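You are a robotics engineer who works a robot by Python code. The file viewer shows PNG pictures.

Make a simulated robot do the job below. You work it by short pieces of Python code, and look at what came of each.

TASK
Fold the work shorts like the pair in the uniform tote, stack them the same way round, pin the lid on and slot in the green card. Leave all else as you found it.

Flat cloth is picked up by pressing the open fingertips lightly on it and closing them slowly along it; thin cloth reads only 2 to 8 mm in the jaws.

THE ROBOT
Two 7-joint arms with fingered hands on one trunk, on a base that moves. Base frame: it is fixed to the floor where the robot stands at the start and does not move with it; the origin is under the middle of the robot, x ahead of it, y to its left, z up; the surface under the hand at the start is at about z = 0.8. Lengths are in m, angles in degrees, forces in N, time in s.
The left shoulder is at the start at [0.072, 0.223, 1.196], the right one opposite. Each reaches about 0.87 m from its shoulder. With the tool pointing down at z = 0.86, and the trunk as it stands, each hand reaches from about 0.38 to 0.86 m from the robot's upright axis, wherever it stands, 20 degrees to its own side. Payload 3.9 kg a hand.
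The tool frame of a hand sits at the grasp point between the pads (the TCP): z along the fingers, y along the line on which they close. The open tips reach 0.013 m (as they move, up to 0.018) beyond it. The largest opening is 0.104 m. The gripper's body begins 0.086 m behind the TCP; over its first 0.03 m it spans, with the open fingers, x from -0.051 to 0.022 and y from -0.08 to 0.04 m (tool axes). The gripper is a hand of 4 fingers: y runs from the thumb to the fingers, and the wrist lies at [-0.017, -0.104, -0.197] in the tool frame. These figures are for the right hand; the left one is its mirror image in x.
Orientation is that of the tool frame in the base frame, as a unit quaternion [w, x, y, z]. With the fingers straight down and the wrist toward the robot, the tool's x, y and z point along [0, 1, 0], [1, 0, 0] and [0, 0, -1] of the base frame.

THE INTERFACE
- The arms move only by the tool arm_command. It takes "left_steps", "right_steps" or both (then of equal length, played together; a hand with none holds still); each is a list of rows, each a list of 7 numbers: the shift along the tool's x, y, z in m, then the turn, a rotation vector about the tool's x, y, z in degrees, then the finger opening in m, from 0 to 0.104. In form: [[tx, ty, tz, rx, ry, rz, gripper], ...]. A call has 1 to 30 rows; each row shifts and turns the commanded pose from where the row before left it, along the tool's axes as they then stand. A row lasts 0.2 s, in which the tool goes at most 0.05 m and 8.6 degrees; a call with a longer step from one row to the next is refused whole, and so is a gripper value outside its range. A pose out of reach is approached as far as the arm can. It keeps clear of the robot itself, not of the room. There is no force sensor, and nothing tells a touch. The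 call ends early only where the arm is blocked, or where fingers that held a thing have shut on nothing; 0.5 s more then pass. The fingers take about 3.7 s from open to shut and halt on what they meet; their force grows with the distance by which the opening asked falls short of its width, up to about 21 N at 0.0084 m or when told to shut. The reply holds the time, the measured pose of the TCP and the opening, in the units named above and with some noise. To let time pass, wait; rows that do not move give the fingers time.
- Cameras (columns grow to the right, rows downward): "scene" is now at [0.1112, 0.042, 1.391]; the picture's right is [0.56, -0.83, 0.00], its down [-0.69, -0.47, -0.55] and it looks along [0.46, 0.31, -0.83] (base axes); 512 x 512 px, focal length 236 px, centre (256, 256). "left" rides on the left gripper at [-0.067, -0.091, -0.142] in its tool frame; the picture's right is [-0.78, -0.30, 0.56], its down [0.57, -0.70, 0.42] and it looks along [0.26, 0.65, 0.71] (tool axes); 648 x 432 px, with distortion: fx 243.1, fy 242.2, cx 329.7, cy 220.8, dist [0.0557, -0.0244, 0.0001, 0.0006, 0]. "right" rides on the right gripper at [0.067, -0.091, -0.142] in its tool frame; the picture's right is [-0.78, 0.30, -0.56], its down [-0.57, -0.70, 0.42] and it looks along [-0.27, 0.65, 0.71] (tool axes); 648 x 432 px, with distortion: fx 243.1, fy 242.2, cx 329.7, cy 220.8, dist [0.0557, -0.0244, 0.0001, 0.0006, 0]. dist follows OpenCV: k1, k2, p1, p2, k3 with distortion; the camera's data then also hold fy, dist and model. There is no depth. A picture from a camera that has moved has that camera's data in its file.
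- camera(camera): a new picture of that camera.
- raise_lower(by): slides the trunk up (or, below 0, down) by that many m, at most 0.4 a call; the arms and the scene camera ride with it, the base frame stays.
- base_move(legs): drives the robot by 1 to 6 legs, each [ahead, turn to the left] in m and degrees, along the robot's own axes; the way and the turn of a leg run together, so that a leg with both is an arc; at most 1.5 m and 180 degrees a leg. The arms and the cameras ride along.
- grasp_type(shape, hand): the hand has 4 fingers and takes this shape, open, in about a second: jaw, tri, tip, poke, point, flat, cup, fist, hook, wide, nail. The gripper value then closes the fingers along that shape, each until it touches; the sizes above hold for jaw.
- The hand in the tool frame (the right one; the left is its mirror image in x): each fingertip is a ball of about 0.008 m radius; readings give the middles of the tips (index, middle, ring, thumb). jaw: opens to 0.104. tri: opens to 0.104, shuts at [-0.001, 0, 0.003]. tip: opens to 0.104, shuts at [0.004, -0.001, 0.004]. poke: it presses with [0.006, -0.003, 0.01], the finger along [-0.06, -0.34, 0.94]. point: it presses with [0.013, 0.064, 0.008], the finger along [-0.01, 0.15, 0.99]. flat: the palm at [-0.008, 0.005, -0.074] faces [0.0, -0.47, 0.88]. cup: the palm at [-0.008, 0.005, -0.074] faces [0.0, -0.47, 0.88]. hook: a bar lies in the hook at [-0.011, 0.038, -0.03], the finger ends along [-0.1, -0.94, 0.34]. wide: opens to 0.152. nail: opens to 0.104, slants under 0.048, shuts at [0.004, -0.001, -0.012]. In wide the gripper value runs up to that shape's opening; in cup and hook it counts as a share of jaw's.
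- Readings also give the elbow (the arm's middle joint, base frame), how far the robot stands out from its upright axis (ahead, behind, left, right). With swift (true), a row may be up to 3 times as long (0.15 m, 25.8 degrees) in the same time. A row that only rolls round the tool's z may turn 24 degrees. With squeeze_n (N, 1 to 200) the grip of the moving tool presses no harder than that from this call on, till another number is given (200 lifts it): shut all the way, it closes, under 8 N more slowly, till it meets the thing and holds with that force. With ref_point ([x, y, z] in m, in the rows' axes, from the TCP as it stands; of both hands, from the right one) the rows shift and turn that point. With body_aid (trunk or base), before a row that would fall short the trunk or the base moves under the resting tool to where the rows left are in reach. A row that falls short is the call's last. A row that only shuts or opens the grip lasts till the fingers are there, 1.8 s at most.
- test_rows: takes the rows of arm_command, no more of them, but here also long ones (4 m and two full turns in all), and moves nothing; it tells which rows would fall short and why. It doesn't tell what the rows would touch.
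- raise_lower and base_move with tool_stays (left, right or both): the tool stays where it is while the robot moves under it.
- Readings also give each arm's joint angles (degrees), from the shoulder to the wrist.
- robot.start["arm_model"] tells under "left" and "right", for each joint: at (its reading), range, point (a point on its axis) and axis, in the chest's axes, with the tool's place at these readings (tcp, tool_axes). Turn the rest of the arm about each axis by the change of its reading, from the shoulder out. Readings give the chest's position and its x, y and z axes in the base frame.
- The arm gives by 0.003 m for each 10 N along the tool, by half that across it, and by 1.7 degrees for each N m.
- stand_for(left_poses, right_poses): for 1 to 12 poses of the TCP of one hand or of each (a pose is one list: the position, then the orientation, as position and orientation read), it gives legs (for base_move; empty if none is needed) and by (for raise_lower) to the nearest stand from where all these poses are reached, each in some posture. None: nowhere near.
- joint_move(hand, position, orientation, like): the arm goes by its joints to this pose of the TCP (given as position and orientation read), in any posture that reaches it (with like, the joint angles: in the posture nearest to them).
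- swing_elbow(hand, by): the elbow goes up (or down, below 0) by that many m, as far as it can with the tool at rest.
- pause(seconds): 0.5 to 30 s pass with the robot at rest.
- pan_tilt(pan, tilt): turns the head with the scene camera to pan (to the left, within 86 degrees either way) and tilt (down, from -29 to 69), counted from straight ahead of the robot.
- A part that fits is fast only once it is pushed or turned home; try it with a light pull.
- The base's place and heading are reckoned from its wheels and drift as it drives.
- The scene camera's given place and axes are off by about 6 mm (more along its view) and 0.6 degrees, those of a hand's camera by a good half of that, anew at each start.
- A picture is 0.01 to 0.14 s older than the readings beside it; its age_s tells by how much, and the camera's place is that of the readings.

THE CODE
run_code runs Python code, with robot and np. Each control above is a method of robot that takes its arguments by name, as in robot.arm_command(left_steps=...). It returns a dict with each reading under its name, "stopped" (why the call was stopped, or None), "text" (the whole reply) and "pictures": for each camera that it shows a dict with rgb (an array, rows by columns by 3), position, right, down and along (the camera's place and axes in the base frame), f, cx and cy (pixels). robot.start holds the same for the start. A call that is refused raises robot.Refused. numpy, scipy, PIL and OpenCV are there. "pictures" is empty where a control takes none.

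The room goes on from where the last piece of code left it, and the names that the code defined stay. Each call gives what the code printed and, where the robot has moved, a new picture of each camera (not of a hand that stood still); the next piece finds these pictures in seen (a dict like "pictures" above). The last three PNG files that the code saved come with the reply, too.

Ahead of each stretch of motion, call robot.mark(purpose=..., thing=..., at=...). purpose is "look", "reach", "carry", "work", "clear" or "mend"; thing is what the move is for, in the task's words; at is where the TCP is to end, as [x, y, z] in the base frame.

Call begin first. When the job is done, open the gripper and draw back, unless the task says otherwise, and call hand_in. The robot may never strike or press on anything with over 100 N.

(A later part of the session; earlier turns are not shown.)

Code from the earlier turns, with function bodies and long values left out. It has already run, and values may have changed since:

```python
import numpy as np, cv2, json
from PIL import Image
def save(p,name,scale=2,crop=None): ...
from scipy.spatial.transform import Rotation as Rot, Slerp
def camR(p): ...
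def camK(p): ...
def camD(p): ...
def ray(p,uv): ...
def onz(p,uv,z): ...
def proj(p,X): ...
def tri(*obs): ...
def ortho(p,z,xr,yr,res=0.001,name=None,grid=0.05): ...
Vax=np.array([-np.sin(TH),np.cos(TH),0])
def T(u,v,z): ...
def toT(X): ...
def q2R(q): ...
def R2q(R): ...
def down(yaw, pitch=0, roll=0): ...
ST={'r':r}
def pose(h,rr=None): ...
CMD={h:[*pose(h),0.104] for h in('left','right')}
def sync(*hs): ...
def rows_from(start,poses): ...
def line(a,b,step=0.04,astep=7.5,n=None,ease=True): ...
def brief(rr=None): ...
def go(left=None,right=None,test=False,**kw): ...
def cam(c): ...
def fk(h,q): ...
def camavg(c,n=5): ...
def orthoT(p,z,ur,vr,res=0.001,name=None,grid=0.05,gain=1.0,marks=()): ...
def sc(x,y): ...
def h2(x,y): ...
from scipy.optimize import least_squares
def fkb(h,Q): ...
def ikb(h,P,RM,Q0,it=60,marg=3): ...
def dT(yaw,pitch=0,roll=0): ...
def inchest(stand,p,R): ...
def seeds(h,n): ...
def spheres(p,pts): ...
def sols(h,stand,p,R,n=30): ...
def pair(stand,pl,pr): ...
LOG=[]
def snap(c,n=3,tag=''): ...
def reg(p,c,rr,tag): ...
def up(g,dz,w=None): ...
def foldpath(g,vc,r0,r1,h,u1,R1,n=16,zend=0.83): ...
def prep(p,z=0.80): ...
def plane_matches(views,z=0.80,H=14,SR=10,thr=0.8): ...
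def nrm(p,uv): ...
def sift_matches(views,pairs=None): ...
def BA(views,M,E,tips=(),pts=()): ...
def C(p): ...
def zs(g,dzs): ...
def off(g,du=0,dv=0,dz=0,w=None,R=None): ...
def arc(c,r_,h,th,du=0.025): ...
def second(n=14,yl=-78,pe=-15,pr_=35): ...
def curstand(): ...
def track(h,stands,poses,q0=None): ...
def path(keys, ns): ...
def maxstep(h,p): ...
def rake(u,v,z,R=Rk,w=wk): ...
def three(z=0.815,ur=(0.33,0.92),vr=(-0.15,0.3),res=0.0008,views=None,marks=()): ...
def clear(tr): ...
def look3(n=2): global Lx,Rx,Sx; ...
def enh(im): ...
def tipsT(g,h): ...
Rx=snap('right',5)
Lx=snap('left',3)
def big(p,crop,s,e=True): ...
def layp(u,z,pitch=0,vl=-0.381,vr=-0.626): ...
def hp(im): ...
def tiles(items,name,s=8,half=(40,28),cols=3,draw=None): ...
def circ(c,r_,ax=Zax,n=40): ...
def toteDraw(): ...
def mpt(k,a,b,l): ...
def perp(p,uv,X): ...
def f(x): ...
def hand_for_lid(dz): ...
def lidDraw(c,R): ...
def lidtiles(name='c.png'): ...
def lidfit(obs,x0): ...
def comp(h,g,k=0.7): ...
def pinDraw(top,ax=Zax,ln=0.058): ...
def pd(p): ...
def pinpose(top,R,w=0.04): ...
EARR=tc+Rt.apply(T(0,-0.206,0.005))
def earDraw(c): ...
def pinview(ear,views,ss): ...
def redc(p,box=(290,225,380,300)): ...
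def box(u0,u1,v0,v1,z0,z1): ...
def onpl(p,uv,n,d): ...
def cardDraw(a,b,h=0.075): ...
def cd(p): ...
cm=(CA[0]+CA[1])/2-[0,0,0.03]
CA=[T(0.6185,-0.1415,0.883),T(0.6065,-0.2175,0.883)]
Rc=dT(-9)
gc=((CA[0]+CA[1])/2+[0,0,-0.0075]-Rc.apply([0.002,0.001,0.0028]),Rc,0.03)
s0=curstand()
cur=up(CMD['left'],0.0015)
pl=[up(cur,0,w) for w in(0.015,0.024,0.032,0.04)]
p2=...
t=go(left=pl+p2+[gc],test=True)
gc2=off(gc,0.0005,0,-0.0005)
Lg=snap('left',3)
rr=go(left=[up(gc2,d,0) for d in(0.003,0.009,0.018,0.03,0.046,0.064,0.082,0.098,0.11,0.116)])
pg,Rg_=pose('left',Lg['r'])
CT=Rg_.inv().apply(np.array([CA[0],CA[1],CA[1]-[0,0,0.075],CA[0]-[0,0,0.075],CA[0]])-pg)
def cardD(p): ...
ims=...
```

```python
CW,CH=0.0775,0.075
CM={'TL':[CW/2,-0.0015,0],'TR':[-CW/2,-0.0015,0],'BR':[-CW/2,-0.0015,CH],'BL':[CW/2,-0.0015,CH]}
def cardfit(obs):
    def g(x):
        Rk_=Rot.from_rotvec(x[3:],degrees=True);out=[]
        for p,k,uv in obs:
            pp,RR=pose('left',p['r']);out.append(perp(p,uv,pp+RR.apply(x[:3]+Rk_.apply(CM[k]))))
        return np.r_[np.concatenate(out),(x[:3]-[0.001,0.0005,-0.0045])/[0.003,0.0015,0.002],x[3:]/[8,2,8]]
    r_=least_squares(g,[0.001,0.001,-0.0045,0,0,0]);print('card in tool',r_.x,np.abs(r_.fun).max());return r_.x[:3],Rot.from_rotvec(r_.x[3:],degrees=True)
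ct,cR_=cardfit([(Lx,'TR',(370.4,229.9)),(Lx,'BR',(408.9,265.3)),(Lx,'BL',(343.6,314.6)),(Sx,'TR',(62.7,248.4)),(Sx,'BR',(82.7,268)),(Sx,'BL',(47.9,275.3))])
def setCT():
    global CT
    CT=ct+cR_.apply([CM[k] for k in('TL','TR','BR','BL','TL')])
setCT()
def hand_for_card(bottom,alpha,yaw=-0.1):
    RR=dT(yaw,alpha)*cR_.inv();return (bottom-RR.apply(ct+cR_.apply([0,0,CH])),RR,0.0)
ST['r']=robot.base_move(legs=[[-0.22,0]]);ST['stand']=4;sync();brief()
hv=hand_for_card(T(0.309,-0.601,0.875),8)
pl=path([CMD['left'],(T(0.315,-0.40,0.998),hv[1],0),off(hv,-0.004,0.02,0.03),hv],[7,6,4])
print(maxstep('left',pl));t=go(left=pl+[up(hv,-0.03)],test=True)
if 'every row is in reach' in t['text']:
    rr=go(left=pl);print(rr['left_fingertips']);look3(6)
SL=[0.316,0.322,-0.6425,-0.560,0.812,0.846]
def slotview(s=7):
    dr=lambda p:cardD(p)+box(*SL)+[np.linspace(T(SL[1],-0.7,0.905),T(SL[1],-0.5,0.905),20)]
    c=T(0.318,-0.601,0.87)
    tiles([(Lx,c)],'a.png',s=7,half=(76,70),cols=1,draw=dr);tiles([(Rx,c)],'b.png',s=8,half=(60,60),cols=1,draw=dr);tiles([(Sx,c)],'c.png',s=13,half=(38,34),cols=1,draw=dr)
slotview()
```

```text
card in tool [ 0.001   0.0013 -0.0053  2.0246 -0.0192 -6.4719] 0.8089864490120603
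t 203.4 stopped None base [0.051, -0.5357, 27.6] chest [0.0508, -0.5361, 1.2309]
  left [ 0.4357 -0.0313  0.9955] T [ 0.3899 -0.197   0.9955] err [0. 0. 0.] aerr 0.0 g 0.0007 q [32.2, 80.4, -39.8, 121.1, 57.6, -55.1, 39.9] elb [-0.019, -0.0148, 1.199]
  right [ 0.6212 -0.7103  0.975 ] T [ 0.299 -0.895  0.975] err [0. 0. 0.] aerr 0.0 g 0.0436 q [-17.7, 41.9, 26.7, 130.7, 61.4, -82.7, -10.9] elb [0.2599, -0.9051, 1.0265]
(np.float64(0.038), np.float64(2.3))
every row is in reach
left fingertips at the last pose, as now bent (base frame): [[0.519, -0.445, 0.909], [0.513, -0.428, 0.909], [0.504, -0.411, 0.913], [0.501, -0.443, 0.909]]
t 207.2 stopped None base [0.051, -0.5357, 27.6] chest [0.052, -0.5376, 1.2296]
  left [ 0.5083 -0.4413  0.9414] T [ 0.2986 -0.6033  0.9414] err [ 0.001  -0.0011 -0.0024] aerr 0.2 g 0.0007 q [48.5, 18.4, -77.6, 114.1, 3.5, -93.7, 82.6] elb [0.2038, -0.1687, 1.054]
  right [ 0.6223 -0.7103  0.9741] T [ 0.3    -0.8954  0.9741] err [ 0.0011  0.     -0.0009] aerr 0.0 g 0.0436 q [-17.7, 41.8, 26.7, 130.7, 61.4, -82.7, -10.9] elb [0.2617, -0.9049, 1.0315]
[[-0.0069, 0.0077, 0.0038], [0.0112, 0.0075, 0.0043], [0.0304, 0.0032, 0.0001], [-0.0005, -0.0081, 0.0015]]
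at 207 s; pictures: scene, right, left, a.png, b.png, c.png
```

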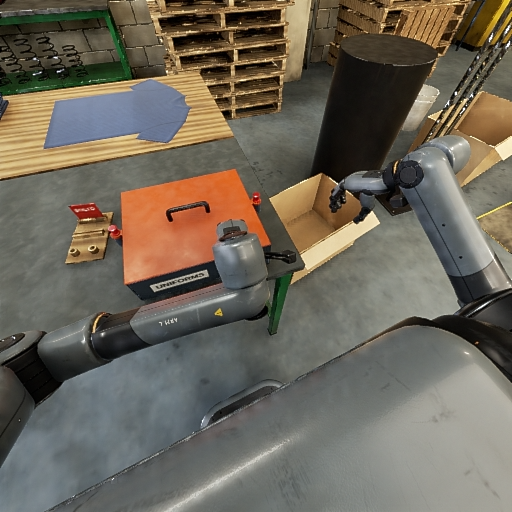

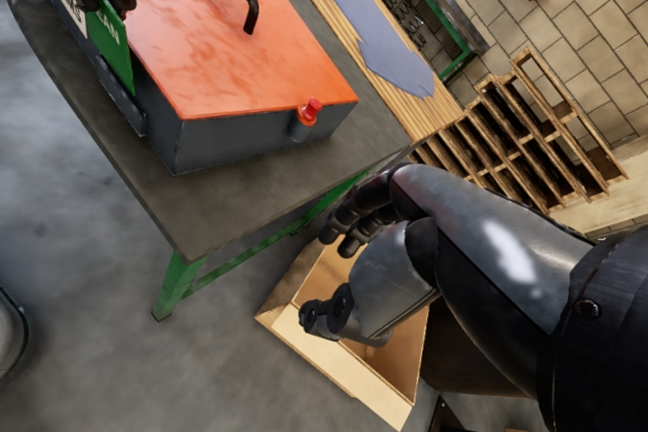

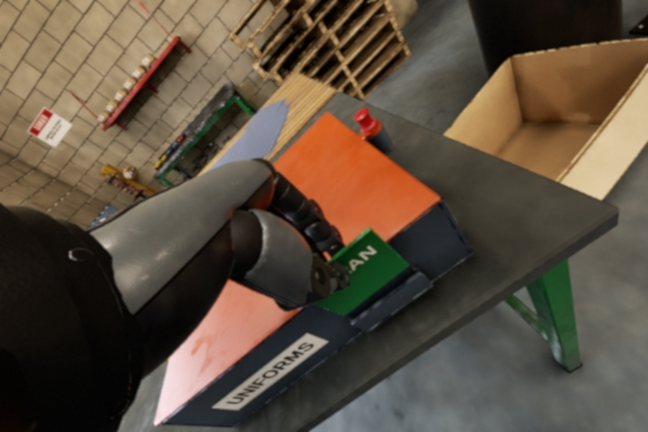

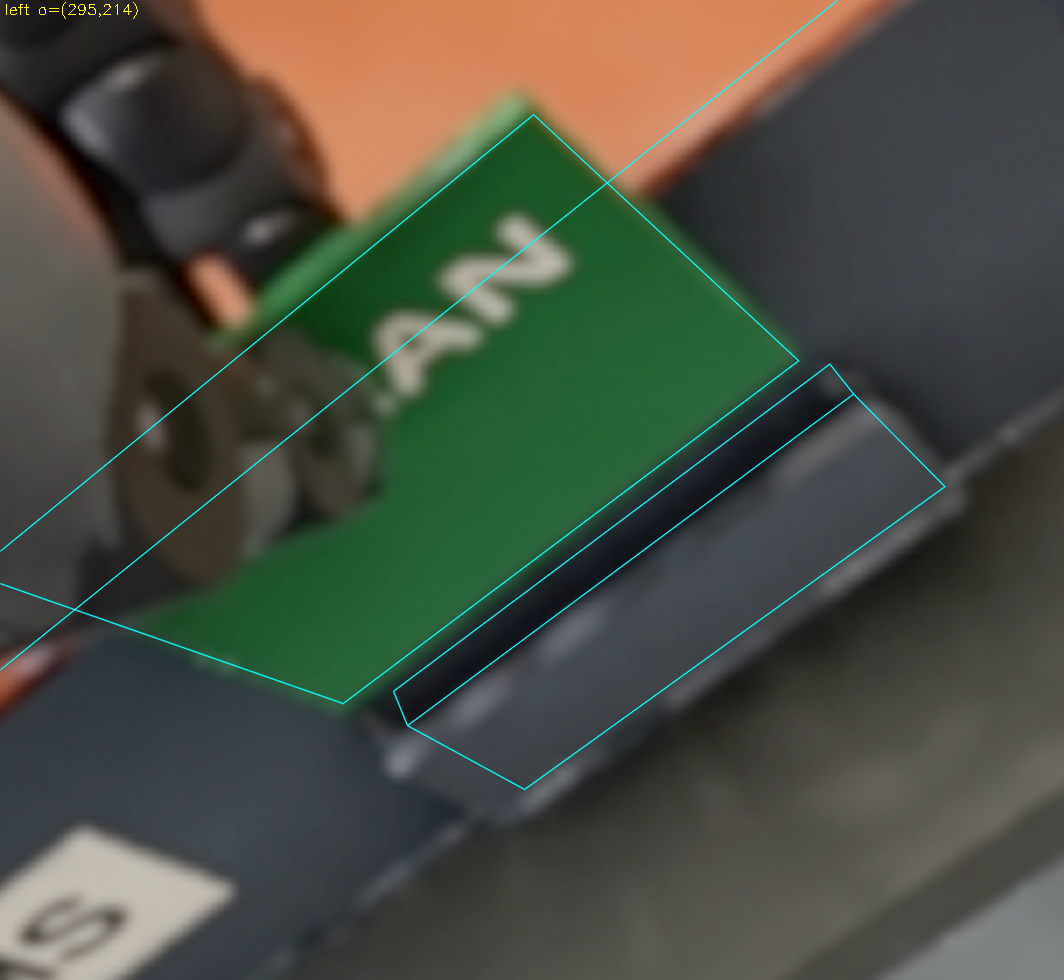

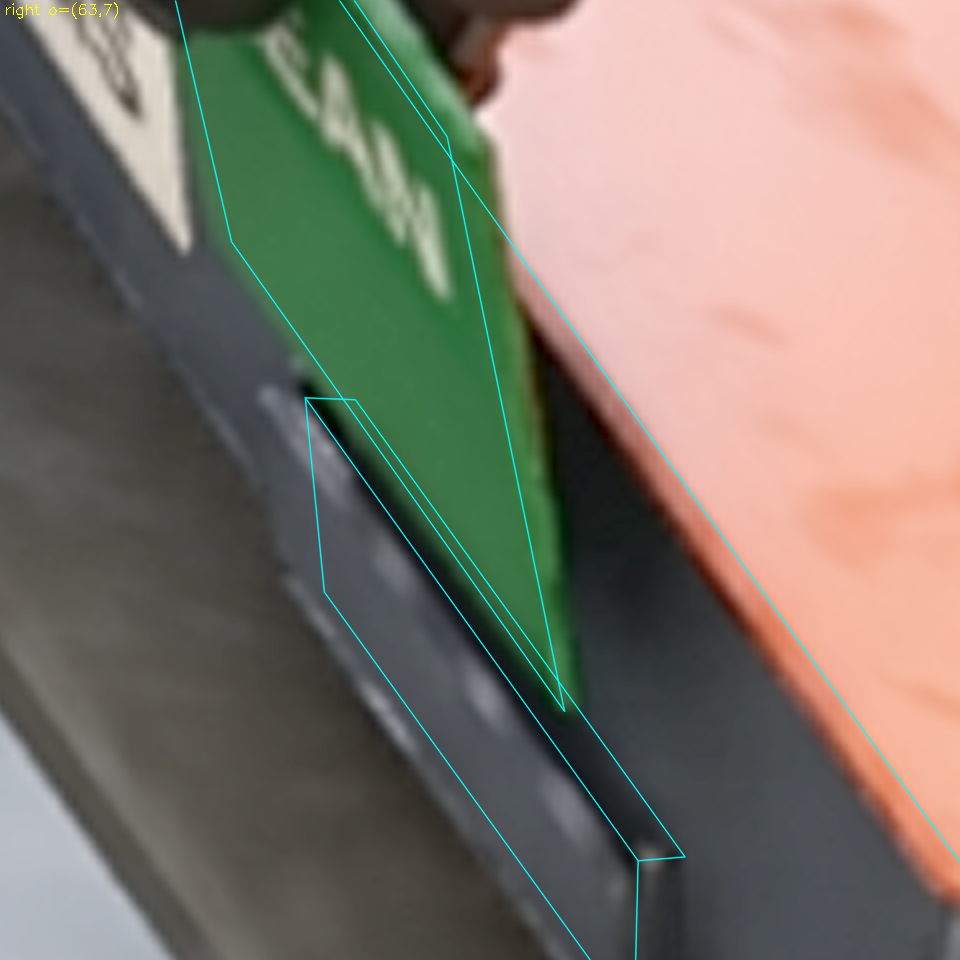

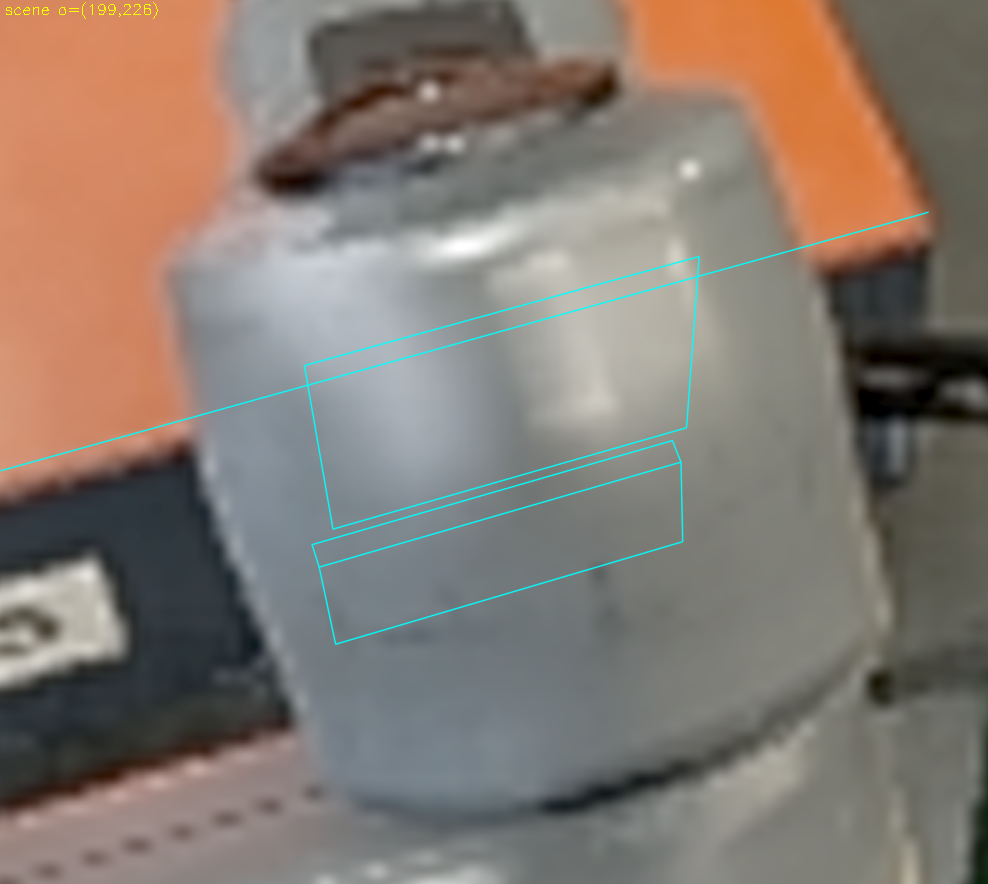

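```python
cl,cr=C(Lx),C(Rx);Lh,Rh=Lx,Rx
Q={}
for n,a,b in[('railR',(414.3,268),(144.5,114.3)),('railL',(348.6,317.1),(100.5,52.6)),('lipL',(351.4,324),(95.8,56)),('BR',(409.6,265.4),(133.3,96.4)),('BL',(343.9,315.7),(90.3,38.3)),('TR',(370.7,230),(120.8,26)),('lid',(441,198),(182,118))]:
    X,e=tri((cl,a),(cr,b));Q[n]=toT(X);print(n,toT(X),e)
pp,RR=pose('left');print(toT(pp+RR.apply(CT)))
Image.fromarray(np.hstack([big(Lx,(330,240,450,350),7),big(Rx,(70,35,190,145),7)])).save('a.png')
```

```text
railR [ 0.3186 -0.642   0.8461] [0.0007, 0.0007]
railL [ 0.3174 -0.5568  0.8487] [0.0004, 0.0004]
lipL [ 0.3139 -0.5534  0.8411] [0.0004, 0.0004]
BR [ 0.3074 -0.6417  0.8722] [0.0001, 0.0001]
BL [ 0.3073 -0.5627  0.8704] [0.0006, 0.0006]
TR [ 0.2992 -0.6409  0.9452] [0.0002, 0.0002]
lid [ 0.3208 -0.6976  0.9018] [0.0001, 0.0001]
[[ 0.2977 -0.5636  0.9465]
 [ 0.2975 -0.6411  0.9467]
 [ 0.3077 -0.6413  0.8724]
 [ 0.3079 -0.5638  0.8722]
 [ 0.2977 -0.5636  0.9465]]
at 207 s; pictures: a.png
```

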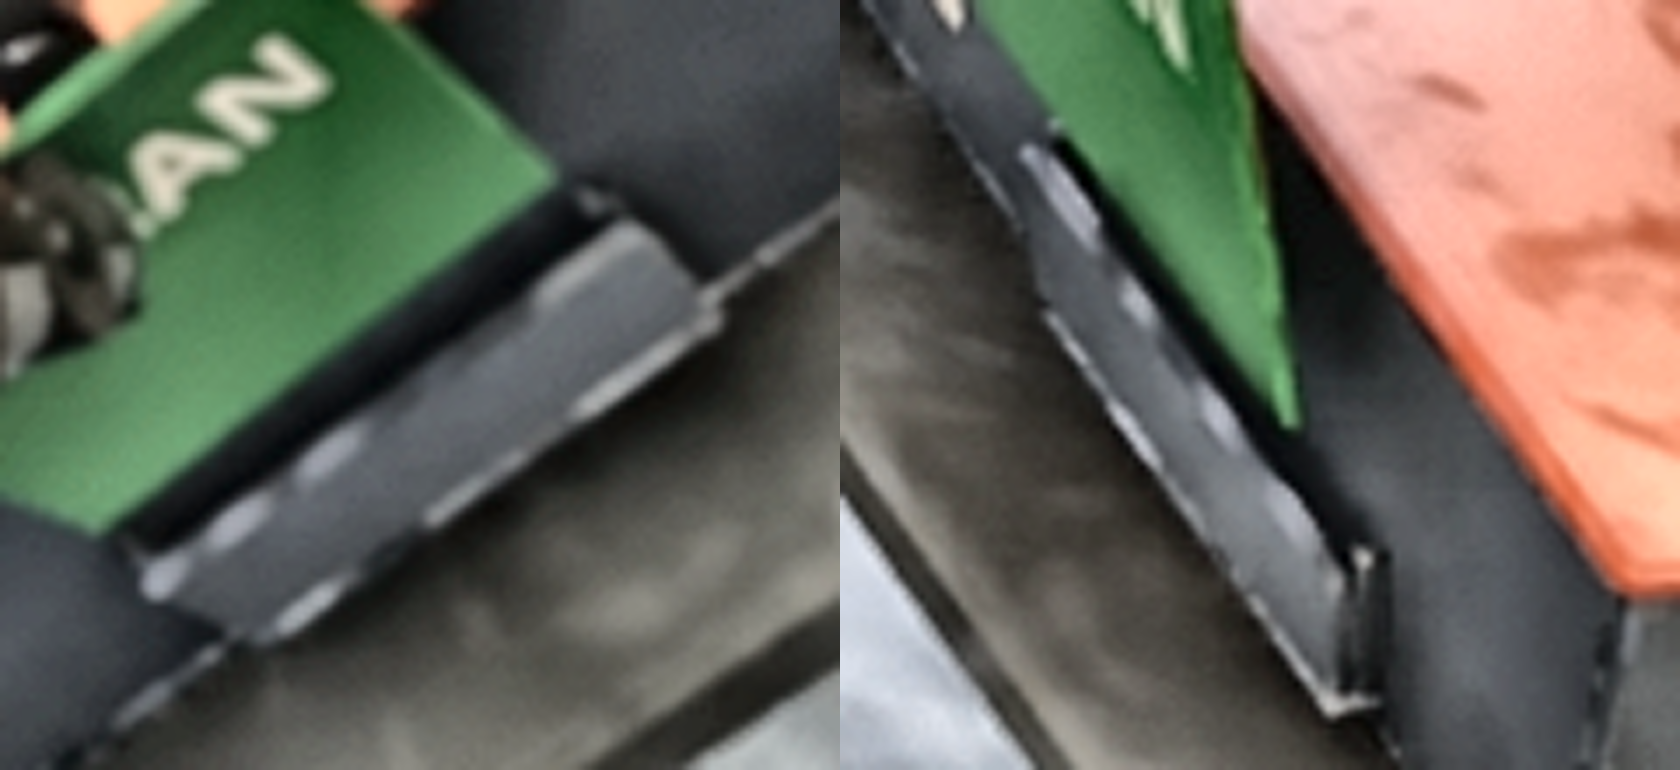

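```python
robot.mark(purpose='work',thing='green card into the tote pocket',at=T(0.308,-0.6005,0.915).tolist())
SL=[0.315,0.321,-0.6403,-0.5587,0.812,0.847]
cur=CMD['left'];Dp=Rot.from_rotvec(-Vax*1.5,degrees=True)
m1=(cur[0]+T(0.0105-0.0018,0.0027,-0.020),Dp*cur[1],0.0)
rr=go(left=path([cur,off(m1,-0.002,0,0.007),m1],[4,3]));look3(6)
pp,RR=pose('left');print(toT(pp+RR.apply(CT)))
def slotzoom():
    Image.fromarray(np.hstack([big(Lx,(320,220,440,340),7),big(Rx,(70,20,190,140),7)])).save('d.png')
slotview();slotzoom()
```

```text
t 209.0 stopped None base [0.051, -0.5357, 27.6] chest [0.0519, -0.5377, 1.2296]
  left [ 0.5149 -0.4353  0.9214] T [ 0.307  -0.6003  0.9214] err [ 0.0007 -0.0009 -0.0024] aerr 0.3 g 0.0008 q [47.6, 19.1, -79.4, 111.3, 0.8, -89.9, 83.7] elb [0.1978, -0.1648, 1.0455]
  right [ 0.6223 -0.7104  0.9741] T [ 0.2999 -0.8955  0.9741] err [ 0.0011 -0.0001 -0.0009] aerr 0.0 g 0.0436 q [-17.7, 41.9, 26.7, 130.7, 61.4, -82.7, -10.9] elb [0.2617, -0.9049, 1.0315]
[[ 0.3061 -0.5606  0.9266]
 [ 0.3057 -0.6381  0.9266]
 [ 0.3178 -0.6382  0.8526]
 [ 0.3182 -0.5607  0.8525]
 [ 0.3061 -0.5606  0.9266]]
at 209 s; pictures: scene, left, b.png, c.png, d.png
```

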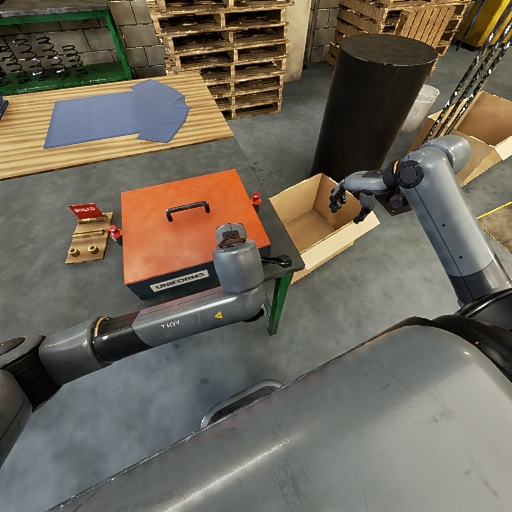

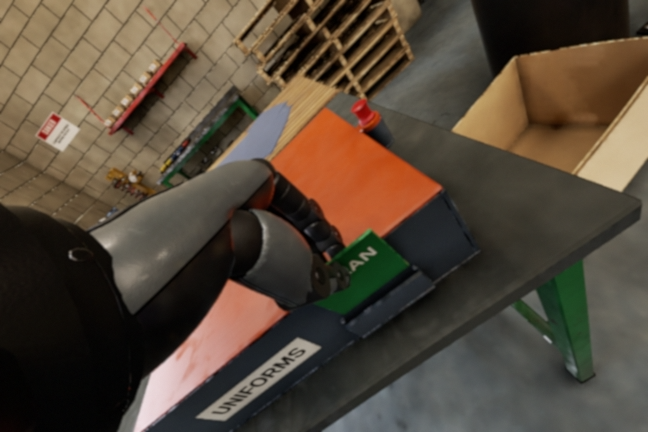

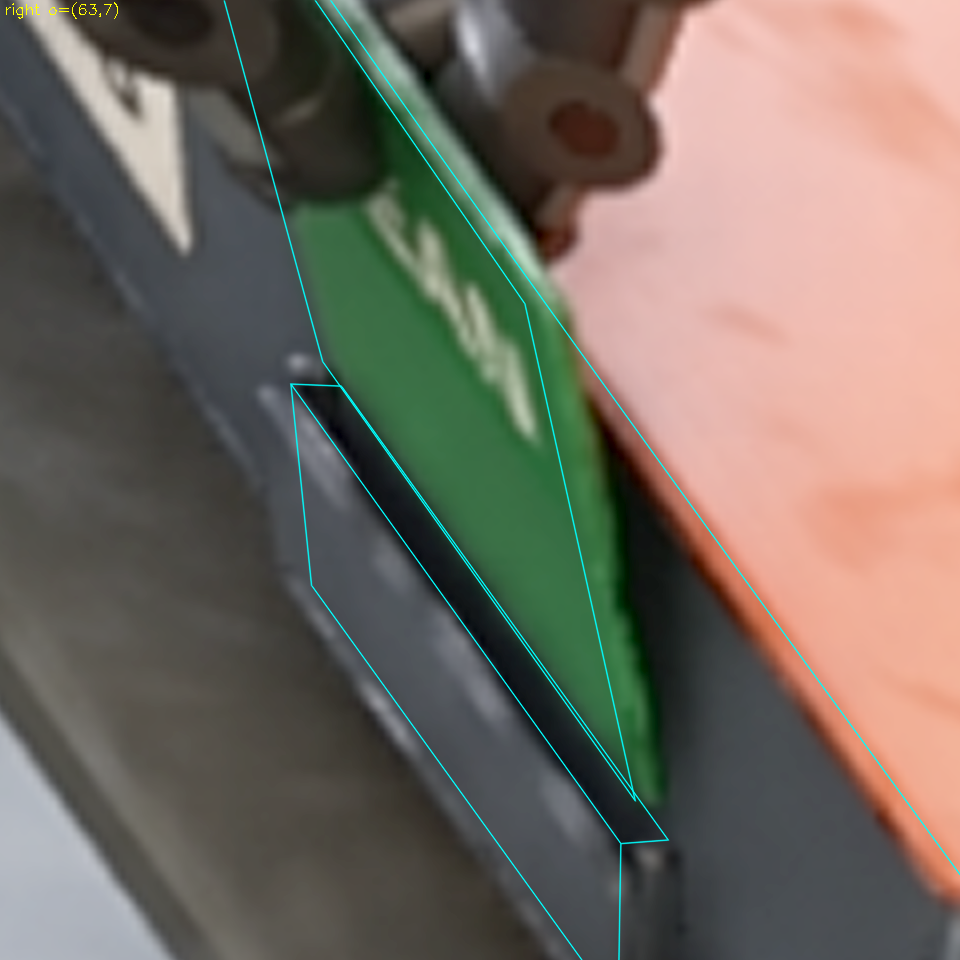

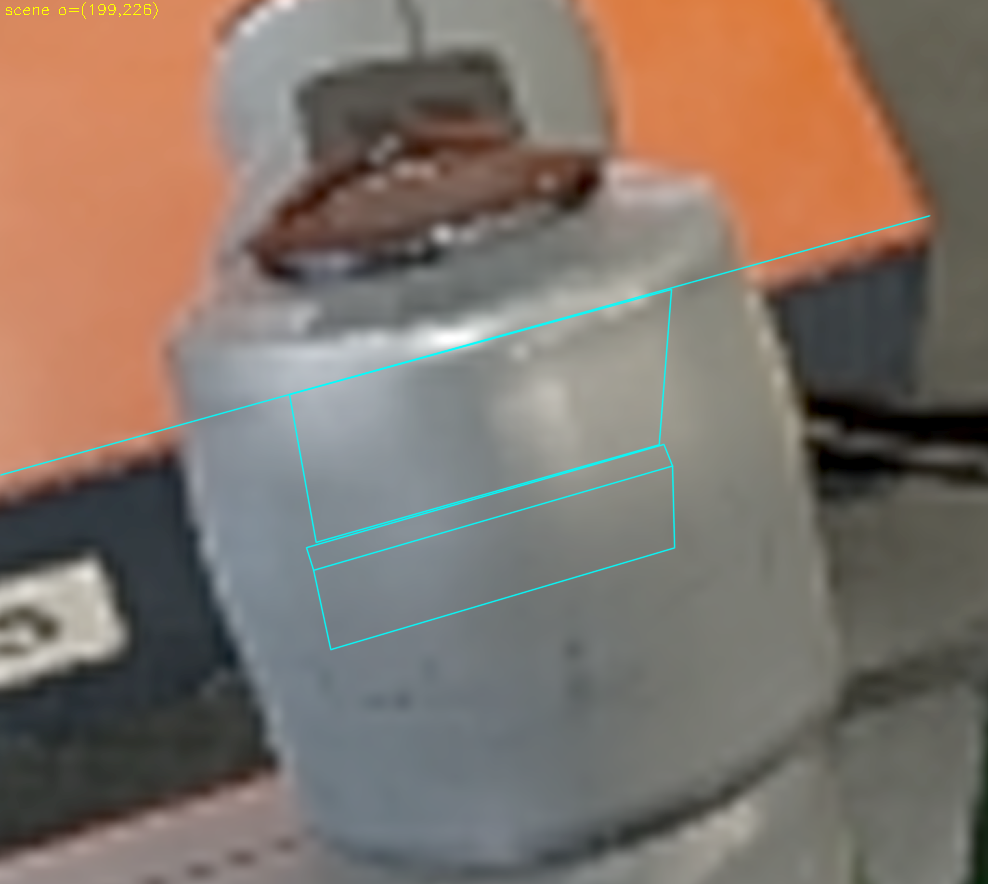

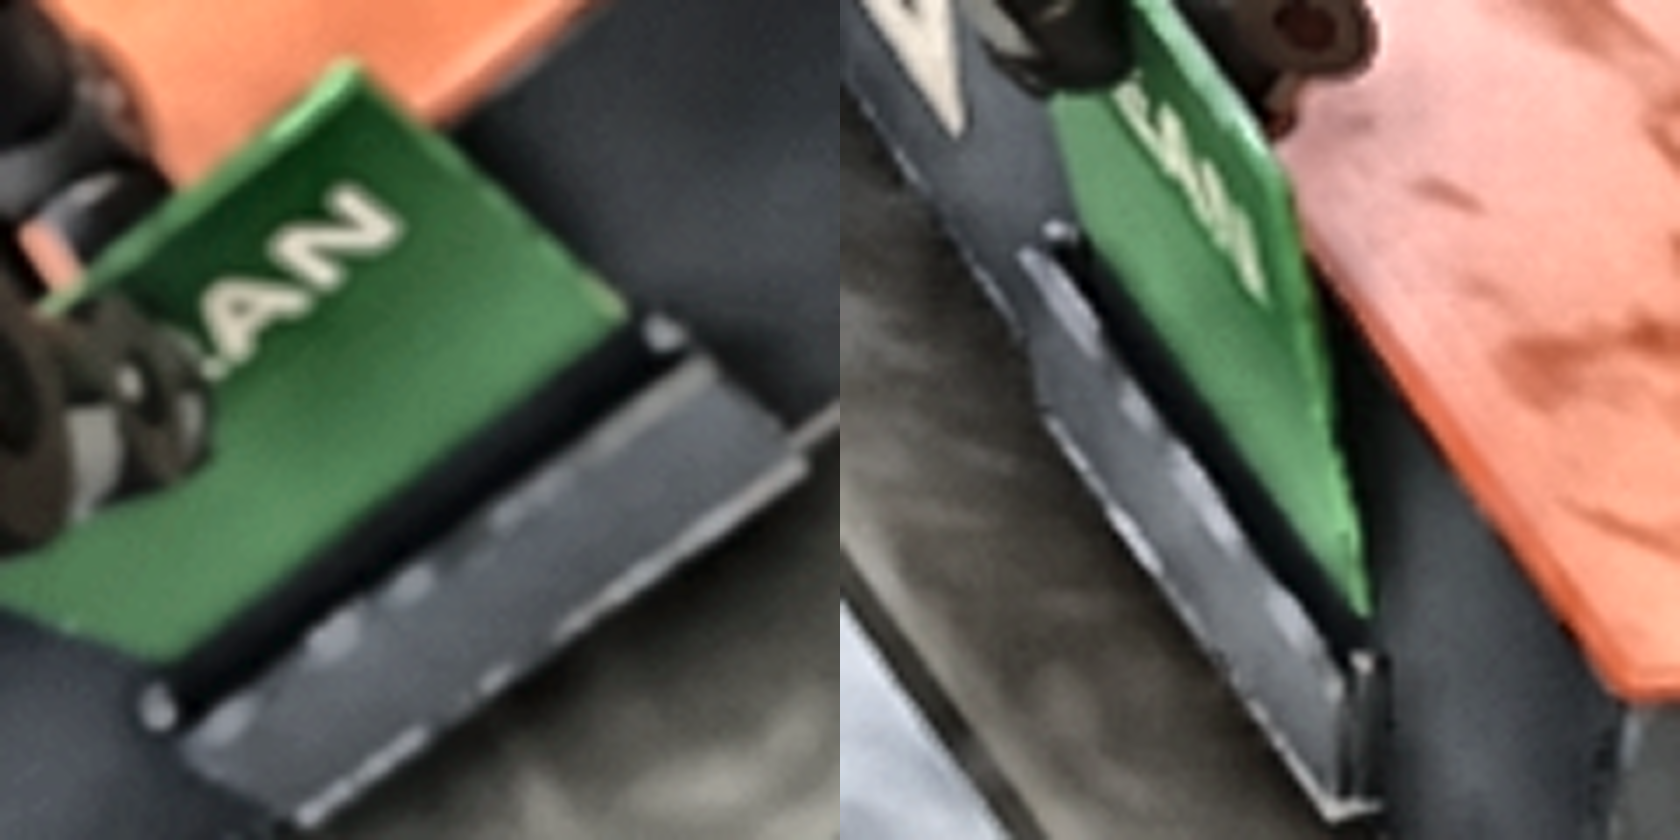

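```python
import inspect
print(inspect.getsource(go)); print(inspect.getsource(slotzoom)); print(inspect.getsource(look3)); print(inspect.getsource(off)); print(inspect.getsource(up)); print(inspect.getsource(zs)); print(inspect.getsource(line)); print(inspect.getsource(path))
print(toT(pose('left')[0]), toT(CMD['left'][0]), CMD['left'][2], pose('left')[2])
print(CMD['left'][1].as_matrix())
print(CT)
look3(); slotzoom()
```

```text
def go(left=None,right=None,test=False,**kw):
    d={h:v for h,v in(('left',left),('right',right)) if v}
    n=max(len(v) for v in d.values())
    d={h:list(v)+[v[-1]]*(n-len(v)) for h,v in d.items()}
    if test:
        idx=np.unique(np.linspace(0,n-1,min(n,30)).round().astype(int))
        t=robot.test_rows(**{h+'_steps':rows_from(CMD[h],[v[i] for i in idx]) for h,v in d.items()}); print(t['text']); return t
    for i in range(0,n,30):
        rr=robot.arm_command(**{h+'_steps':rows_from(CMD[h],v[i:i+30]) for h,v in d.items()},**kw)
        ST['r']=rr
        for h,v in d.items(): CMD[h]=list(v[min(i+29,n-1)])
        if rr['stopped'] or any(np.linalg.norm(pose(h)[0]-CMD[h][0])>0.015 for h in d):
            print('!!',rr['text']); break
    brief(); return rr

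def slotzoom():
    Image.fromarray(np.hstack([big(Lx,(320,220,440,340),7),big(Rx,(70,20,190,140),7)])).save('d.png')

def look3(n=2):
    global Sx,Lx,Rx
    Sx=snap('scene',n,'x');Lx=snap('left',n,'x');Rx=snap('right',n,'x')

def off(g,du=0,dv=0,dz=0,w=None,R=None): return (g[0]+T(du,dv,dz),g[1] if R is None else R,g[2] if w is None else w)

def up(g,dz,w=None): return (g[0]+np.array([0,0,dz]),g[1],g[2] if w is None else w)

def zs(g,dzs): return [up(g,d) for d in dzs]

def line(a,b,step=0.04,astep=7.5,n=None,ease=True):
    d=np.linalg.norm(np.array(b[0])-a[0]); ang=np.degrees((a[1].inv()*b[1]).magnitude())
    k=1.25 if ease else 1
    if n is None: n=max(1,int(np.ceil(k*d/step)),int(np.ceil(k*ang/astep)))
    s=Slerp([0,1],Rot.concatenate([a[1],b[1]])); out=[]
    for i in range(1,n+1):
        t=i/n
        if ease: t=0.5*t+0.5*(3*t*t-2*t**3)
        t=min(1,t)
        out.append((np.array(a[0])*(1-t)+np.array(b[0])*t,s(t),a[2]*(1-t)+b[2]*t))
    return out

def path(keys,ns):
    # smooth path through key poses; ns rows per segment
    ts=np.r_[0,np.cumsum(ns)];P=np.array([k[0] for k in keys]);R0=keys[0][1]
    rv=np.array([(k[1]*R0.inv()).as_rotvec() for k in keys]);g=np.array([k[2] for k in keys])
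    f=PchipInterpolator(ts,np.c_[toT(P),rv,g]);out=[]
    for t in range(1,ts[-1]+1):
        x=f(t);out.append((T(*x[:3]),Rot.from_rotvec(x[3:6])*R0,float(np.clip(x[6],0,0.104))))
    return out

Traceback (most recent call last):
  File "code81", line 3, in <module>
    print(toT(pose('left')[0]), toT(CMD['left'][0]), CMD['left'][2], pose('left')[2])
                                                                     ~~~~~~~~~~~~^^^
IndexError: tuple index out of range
at 209 s; pictures: none, as the robot has not moved
```

```python
print(toT(pose('left')[0]), toT(CMD['left'][0]), CMD['left'][2])
Rm=CMD['left'][1].as_matrix()
print([toT(Rm[:,i]) for i in range(3)])
print(CT)
look3(); slotzoom()
save(Lx,'l.png',1.5); save(Rx,'r.png',1.5)
```

```text
[ 0.307  -0.6003  0.9214] [ 0.3068 -0.5992  0.9238] 0.0
[array([0.1125, 0.9934, 0.0209]), array([ 0.9734, -0.1144,  0.1986]), array([ 0.1997, -0.002 , -0.9798])]
[[ 0.0394 -0.0046 -0.0054]
 [-0.0376  0.0042 -0.0053]
 [-0.0378  0.0015  0.0697]
 [ 0.0392 -0.0072  0.0696]
 [ 0.0394 -0.0046 -0.0054]]
at 209 s; pictures: d.png, l.png, r.png
```

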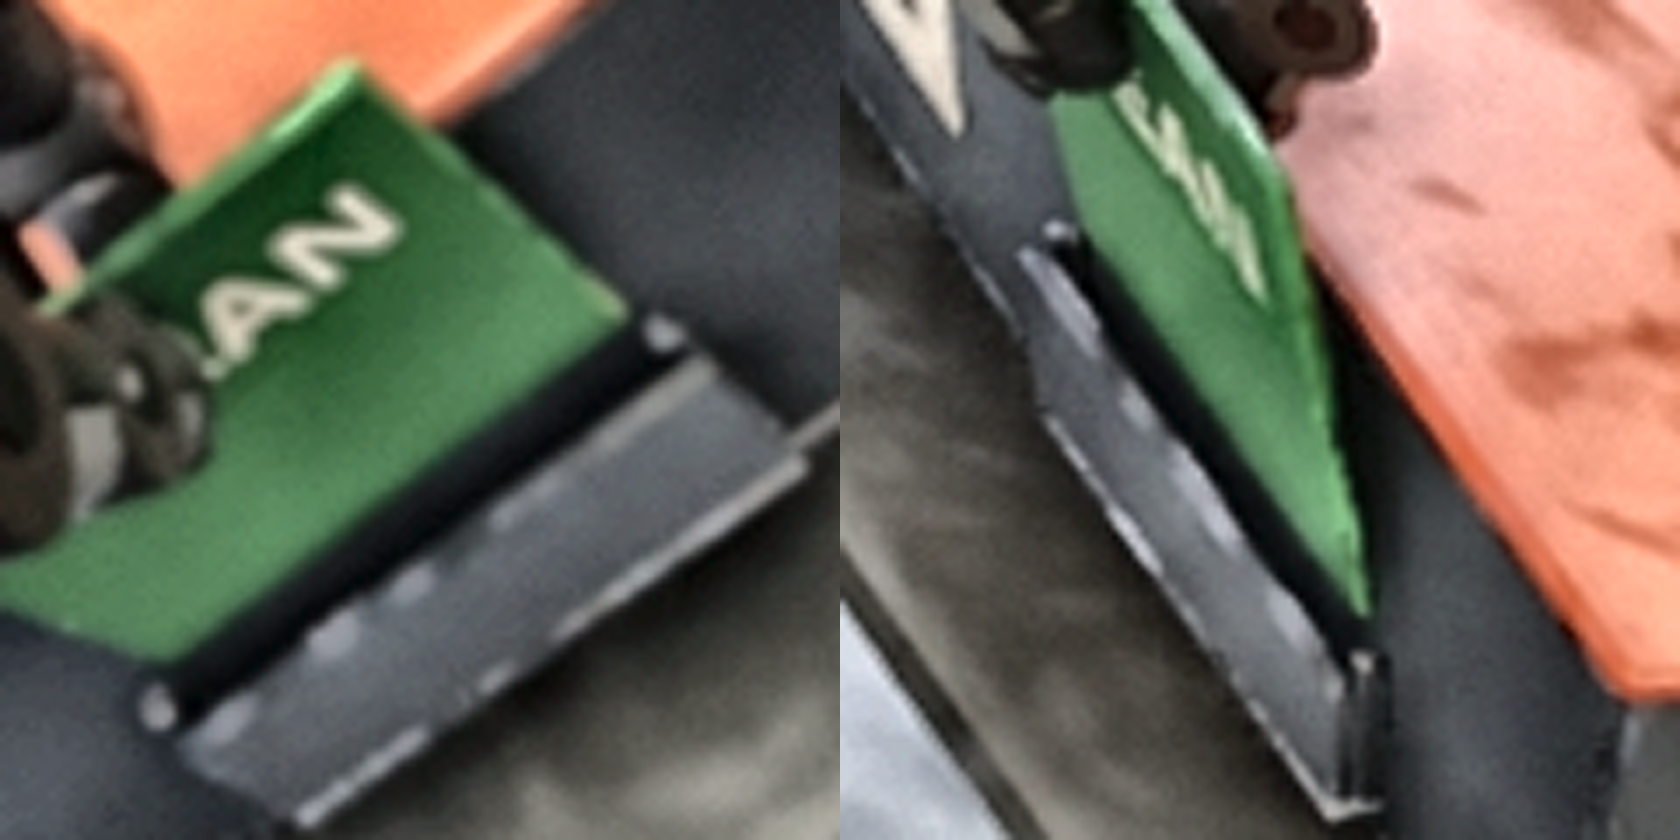

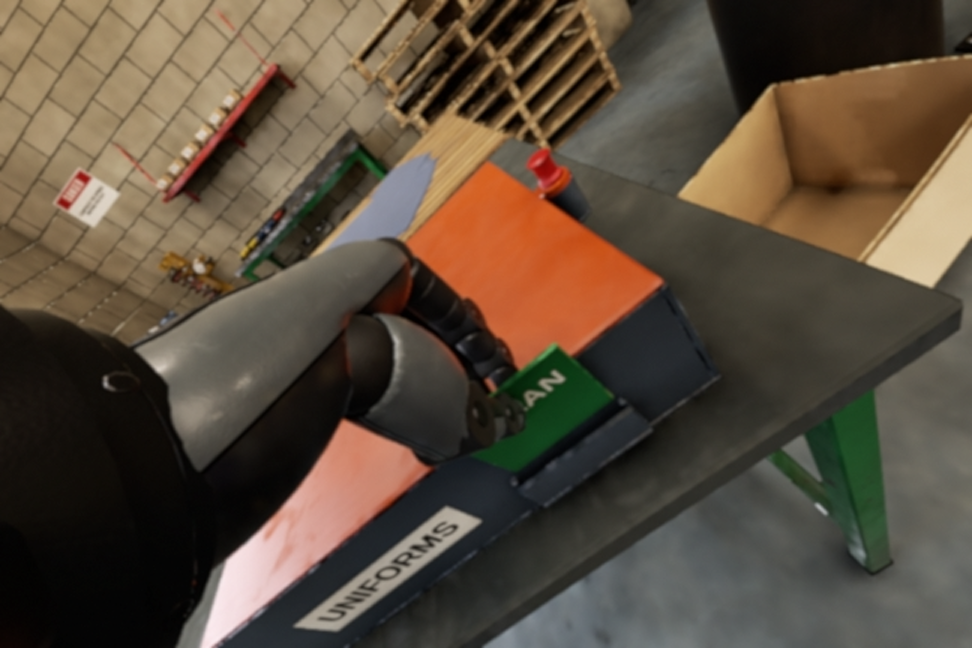

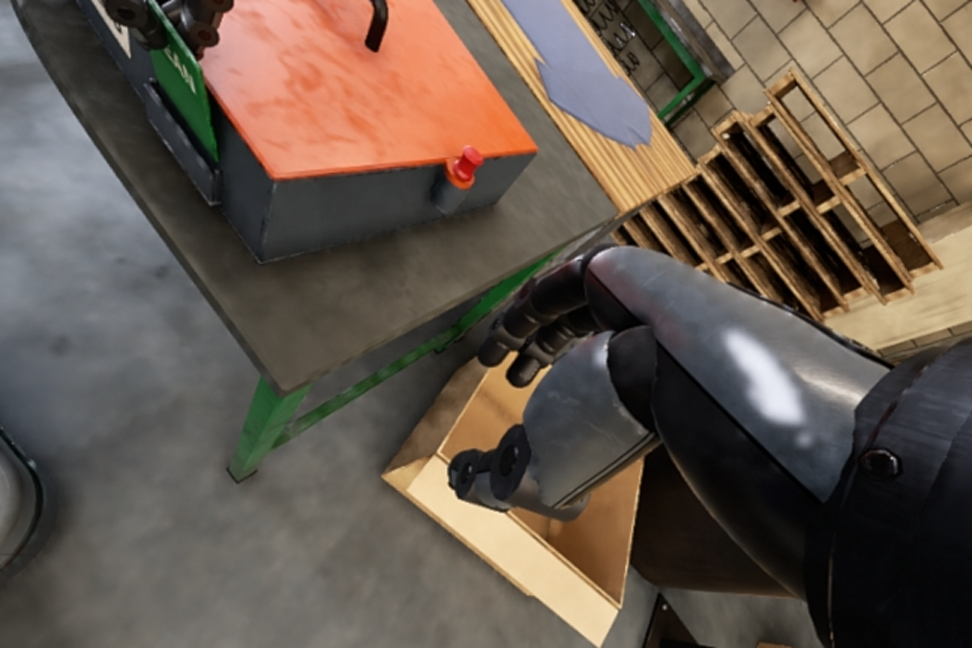

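```python
m2=up(m1,-0.0068)
robot.mark(purpose='work',thing='green card',at=[float(x) for x in m2[0]])
go(left=line(tuple(CMD['left']),m2,n=3))
print(toT(pose('left')[0]))
look3(); slotzoom()
```

```text
t 209.9 stopped None base [0.051, -0.5357, 27.6] chest [0.0518, -0.5377, 1.2296]
  left [ 0.516  -0.4354  0.9156] T [ 0.308  -0.6008  0.9156] err [ 0.0018 -0.001  -0.0014] aerr 0.3 g 0.0008 q [47.1, 19.2, -79.9, 110.8, 0.1, -89.1, 84.0] elb [0.1961, -0.1655, 1.0461]
  right [ 0.6222 -0.7105  0.9742] T [ 0.2998 -0.8956  0.9742] err [ 0.001  -0.0002 -0.0008] aerr 0.0 g 0.0436 q [-17.7, 41.9, 26.7, 130.7, 61.4, -82.7, -11.0] elb [0.2617, -0.9049, 1.0315]
[ 0.308  -0.6008  0.9156]
at 210 s; pictures: scene, left, d.png
```

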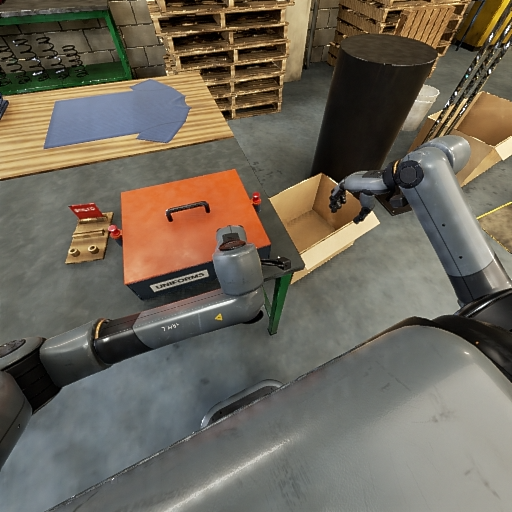

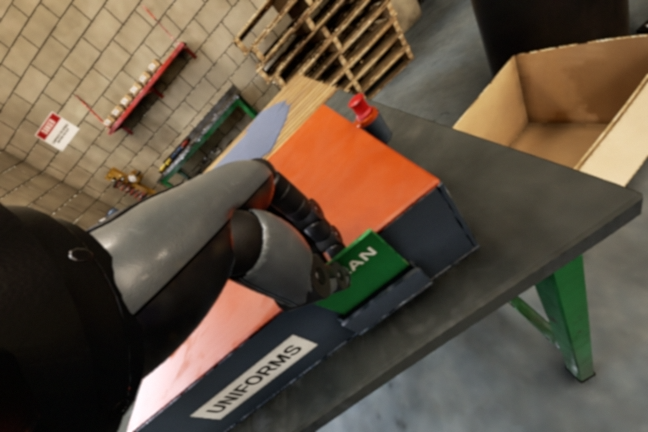

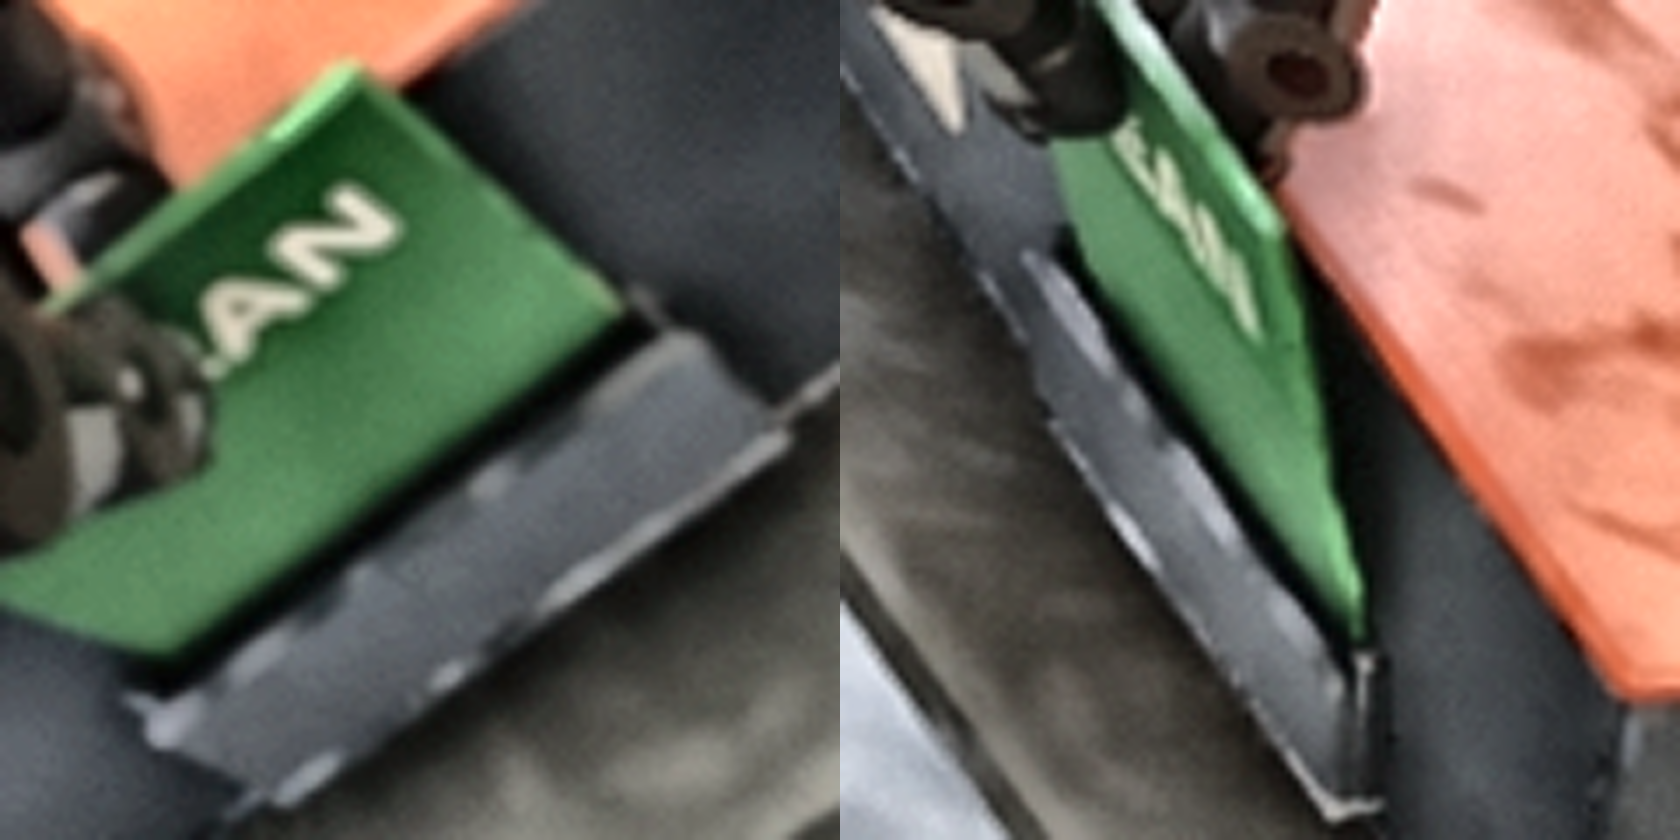

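```python
Rx=snap('right',5,'x');Lx=snap('left',5,'x')
Image.fromarray(np.hstack([big(Lx,(280,190,440,350),6),big(Rx,(50,0,210,160),6)])).save('d.png')
p,R=pose('left')
for nm,t in (('index',[-0.007,0.008,0.004]),('middle',[0.011,0.008,0.004]),('ring',[0.03,0.008,0]),('thumb',[0,-0.009,0.003])):
    print(nm,toT(p+R.apply(t)))
print(toT(p+R.apply(CT)))
print(SL)
```

```text
index [ 0.3158 -0.6087  0.9131]
middle [ 0.3179 -0.5908  0.9135]
ring [ 0.3193 -0.5719  0.9177]
thumb [ 0.2998 -0.5998  0.9109]
[[ 0.3071 -0.5611  0.9208]
 [ 0.3067 -0.6386  0.9208]
 [ 0.3188 -0.6388  0.8468]
 [ 0.3192 -0.5613  0.8467]
 [ 0.3071 -0.5611  0.9208]]
[0.315, 0.321, -0.6403, -0.5587, 0.812, 0.847]
at 210 s; pictures: d.png
```

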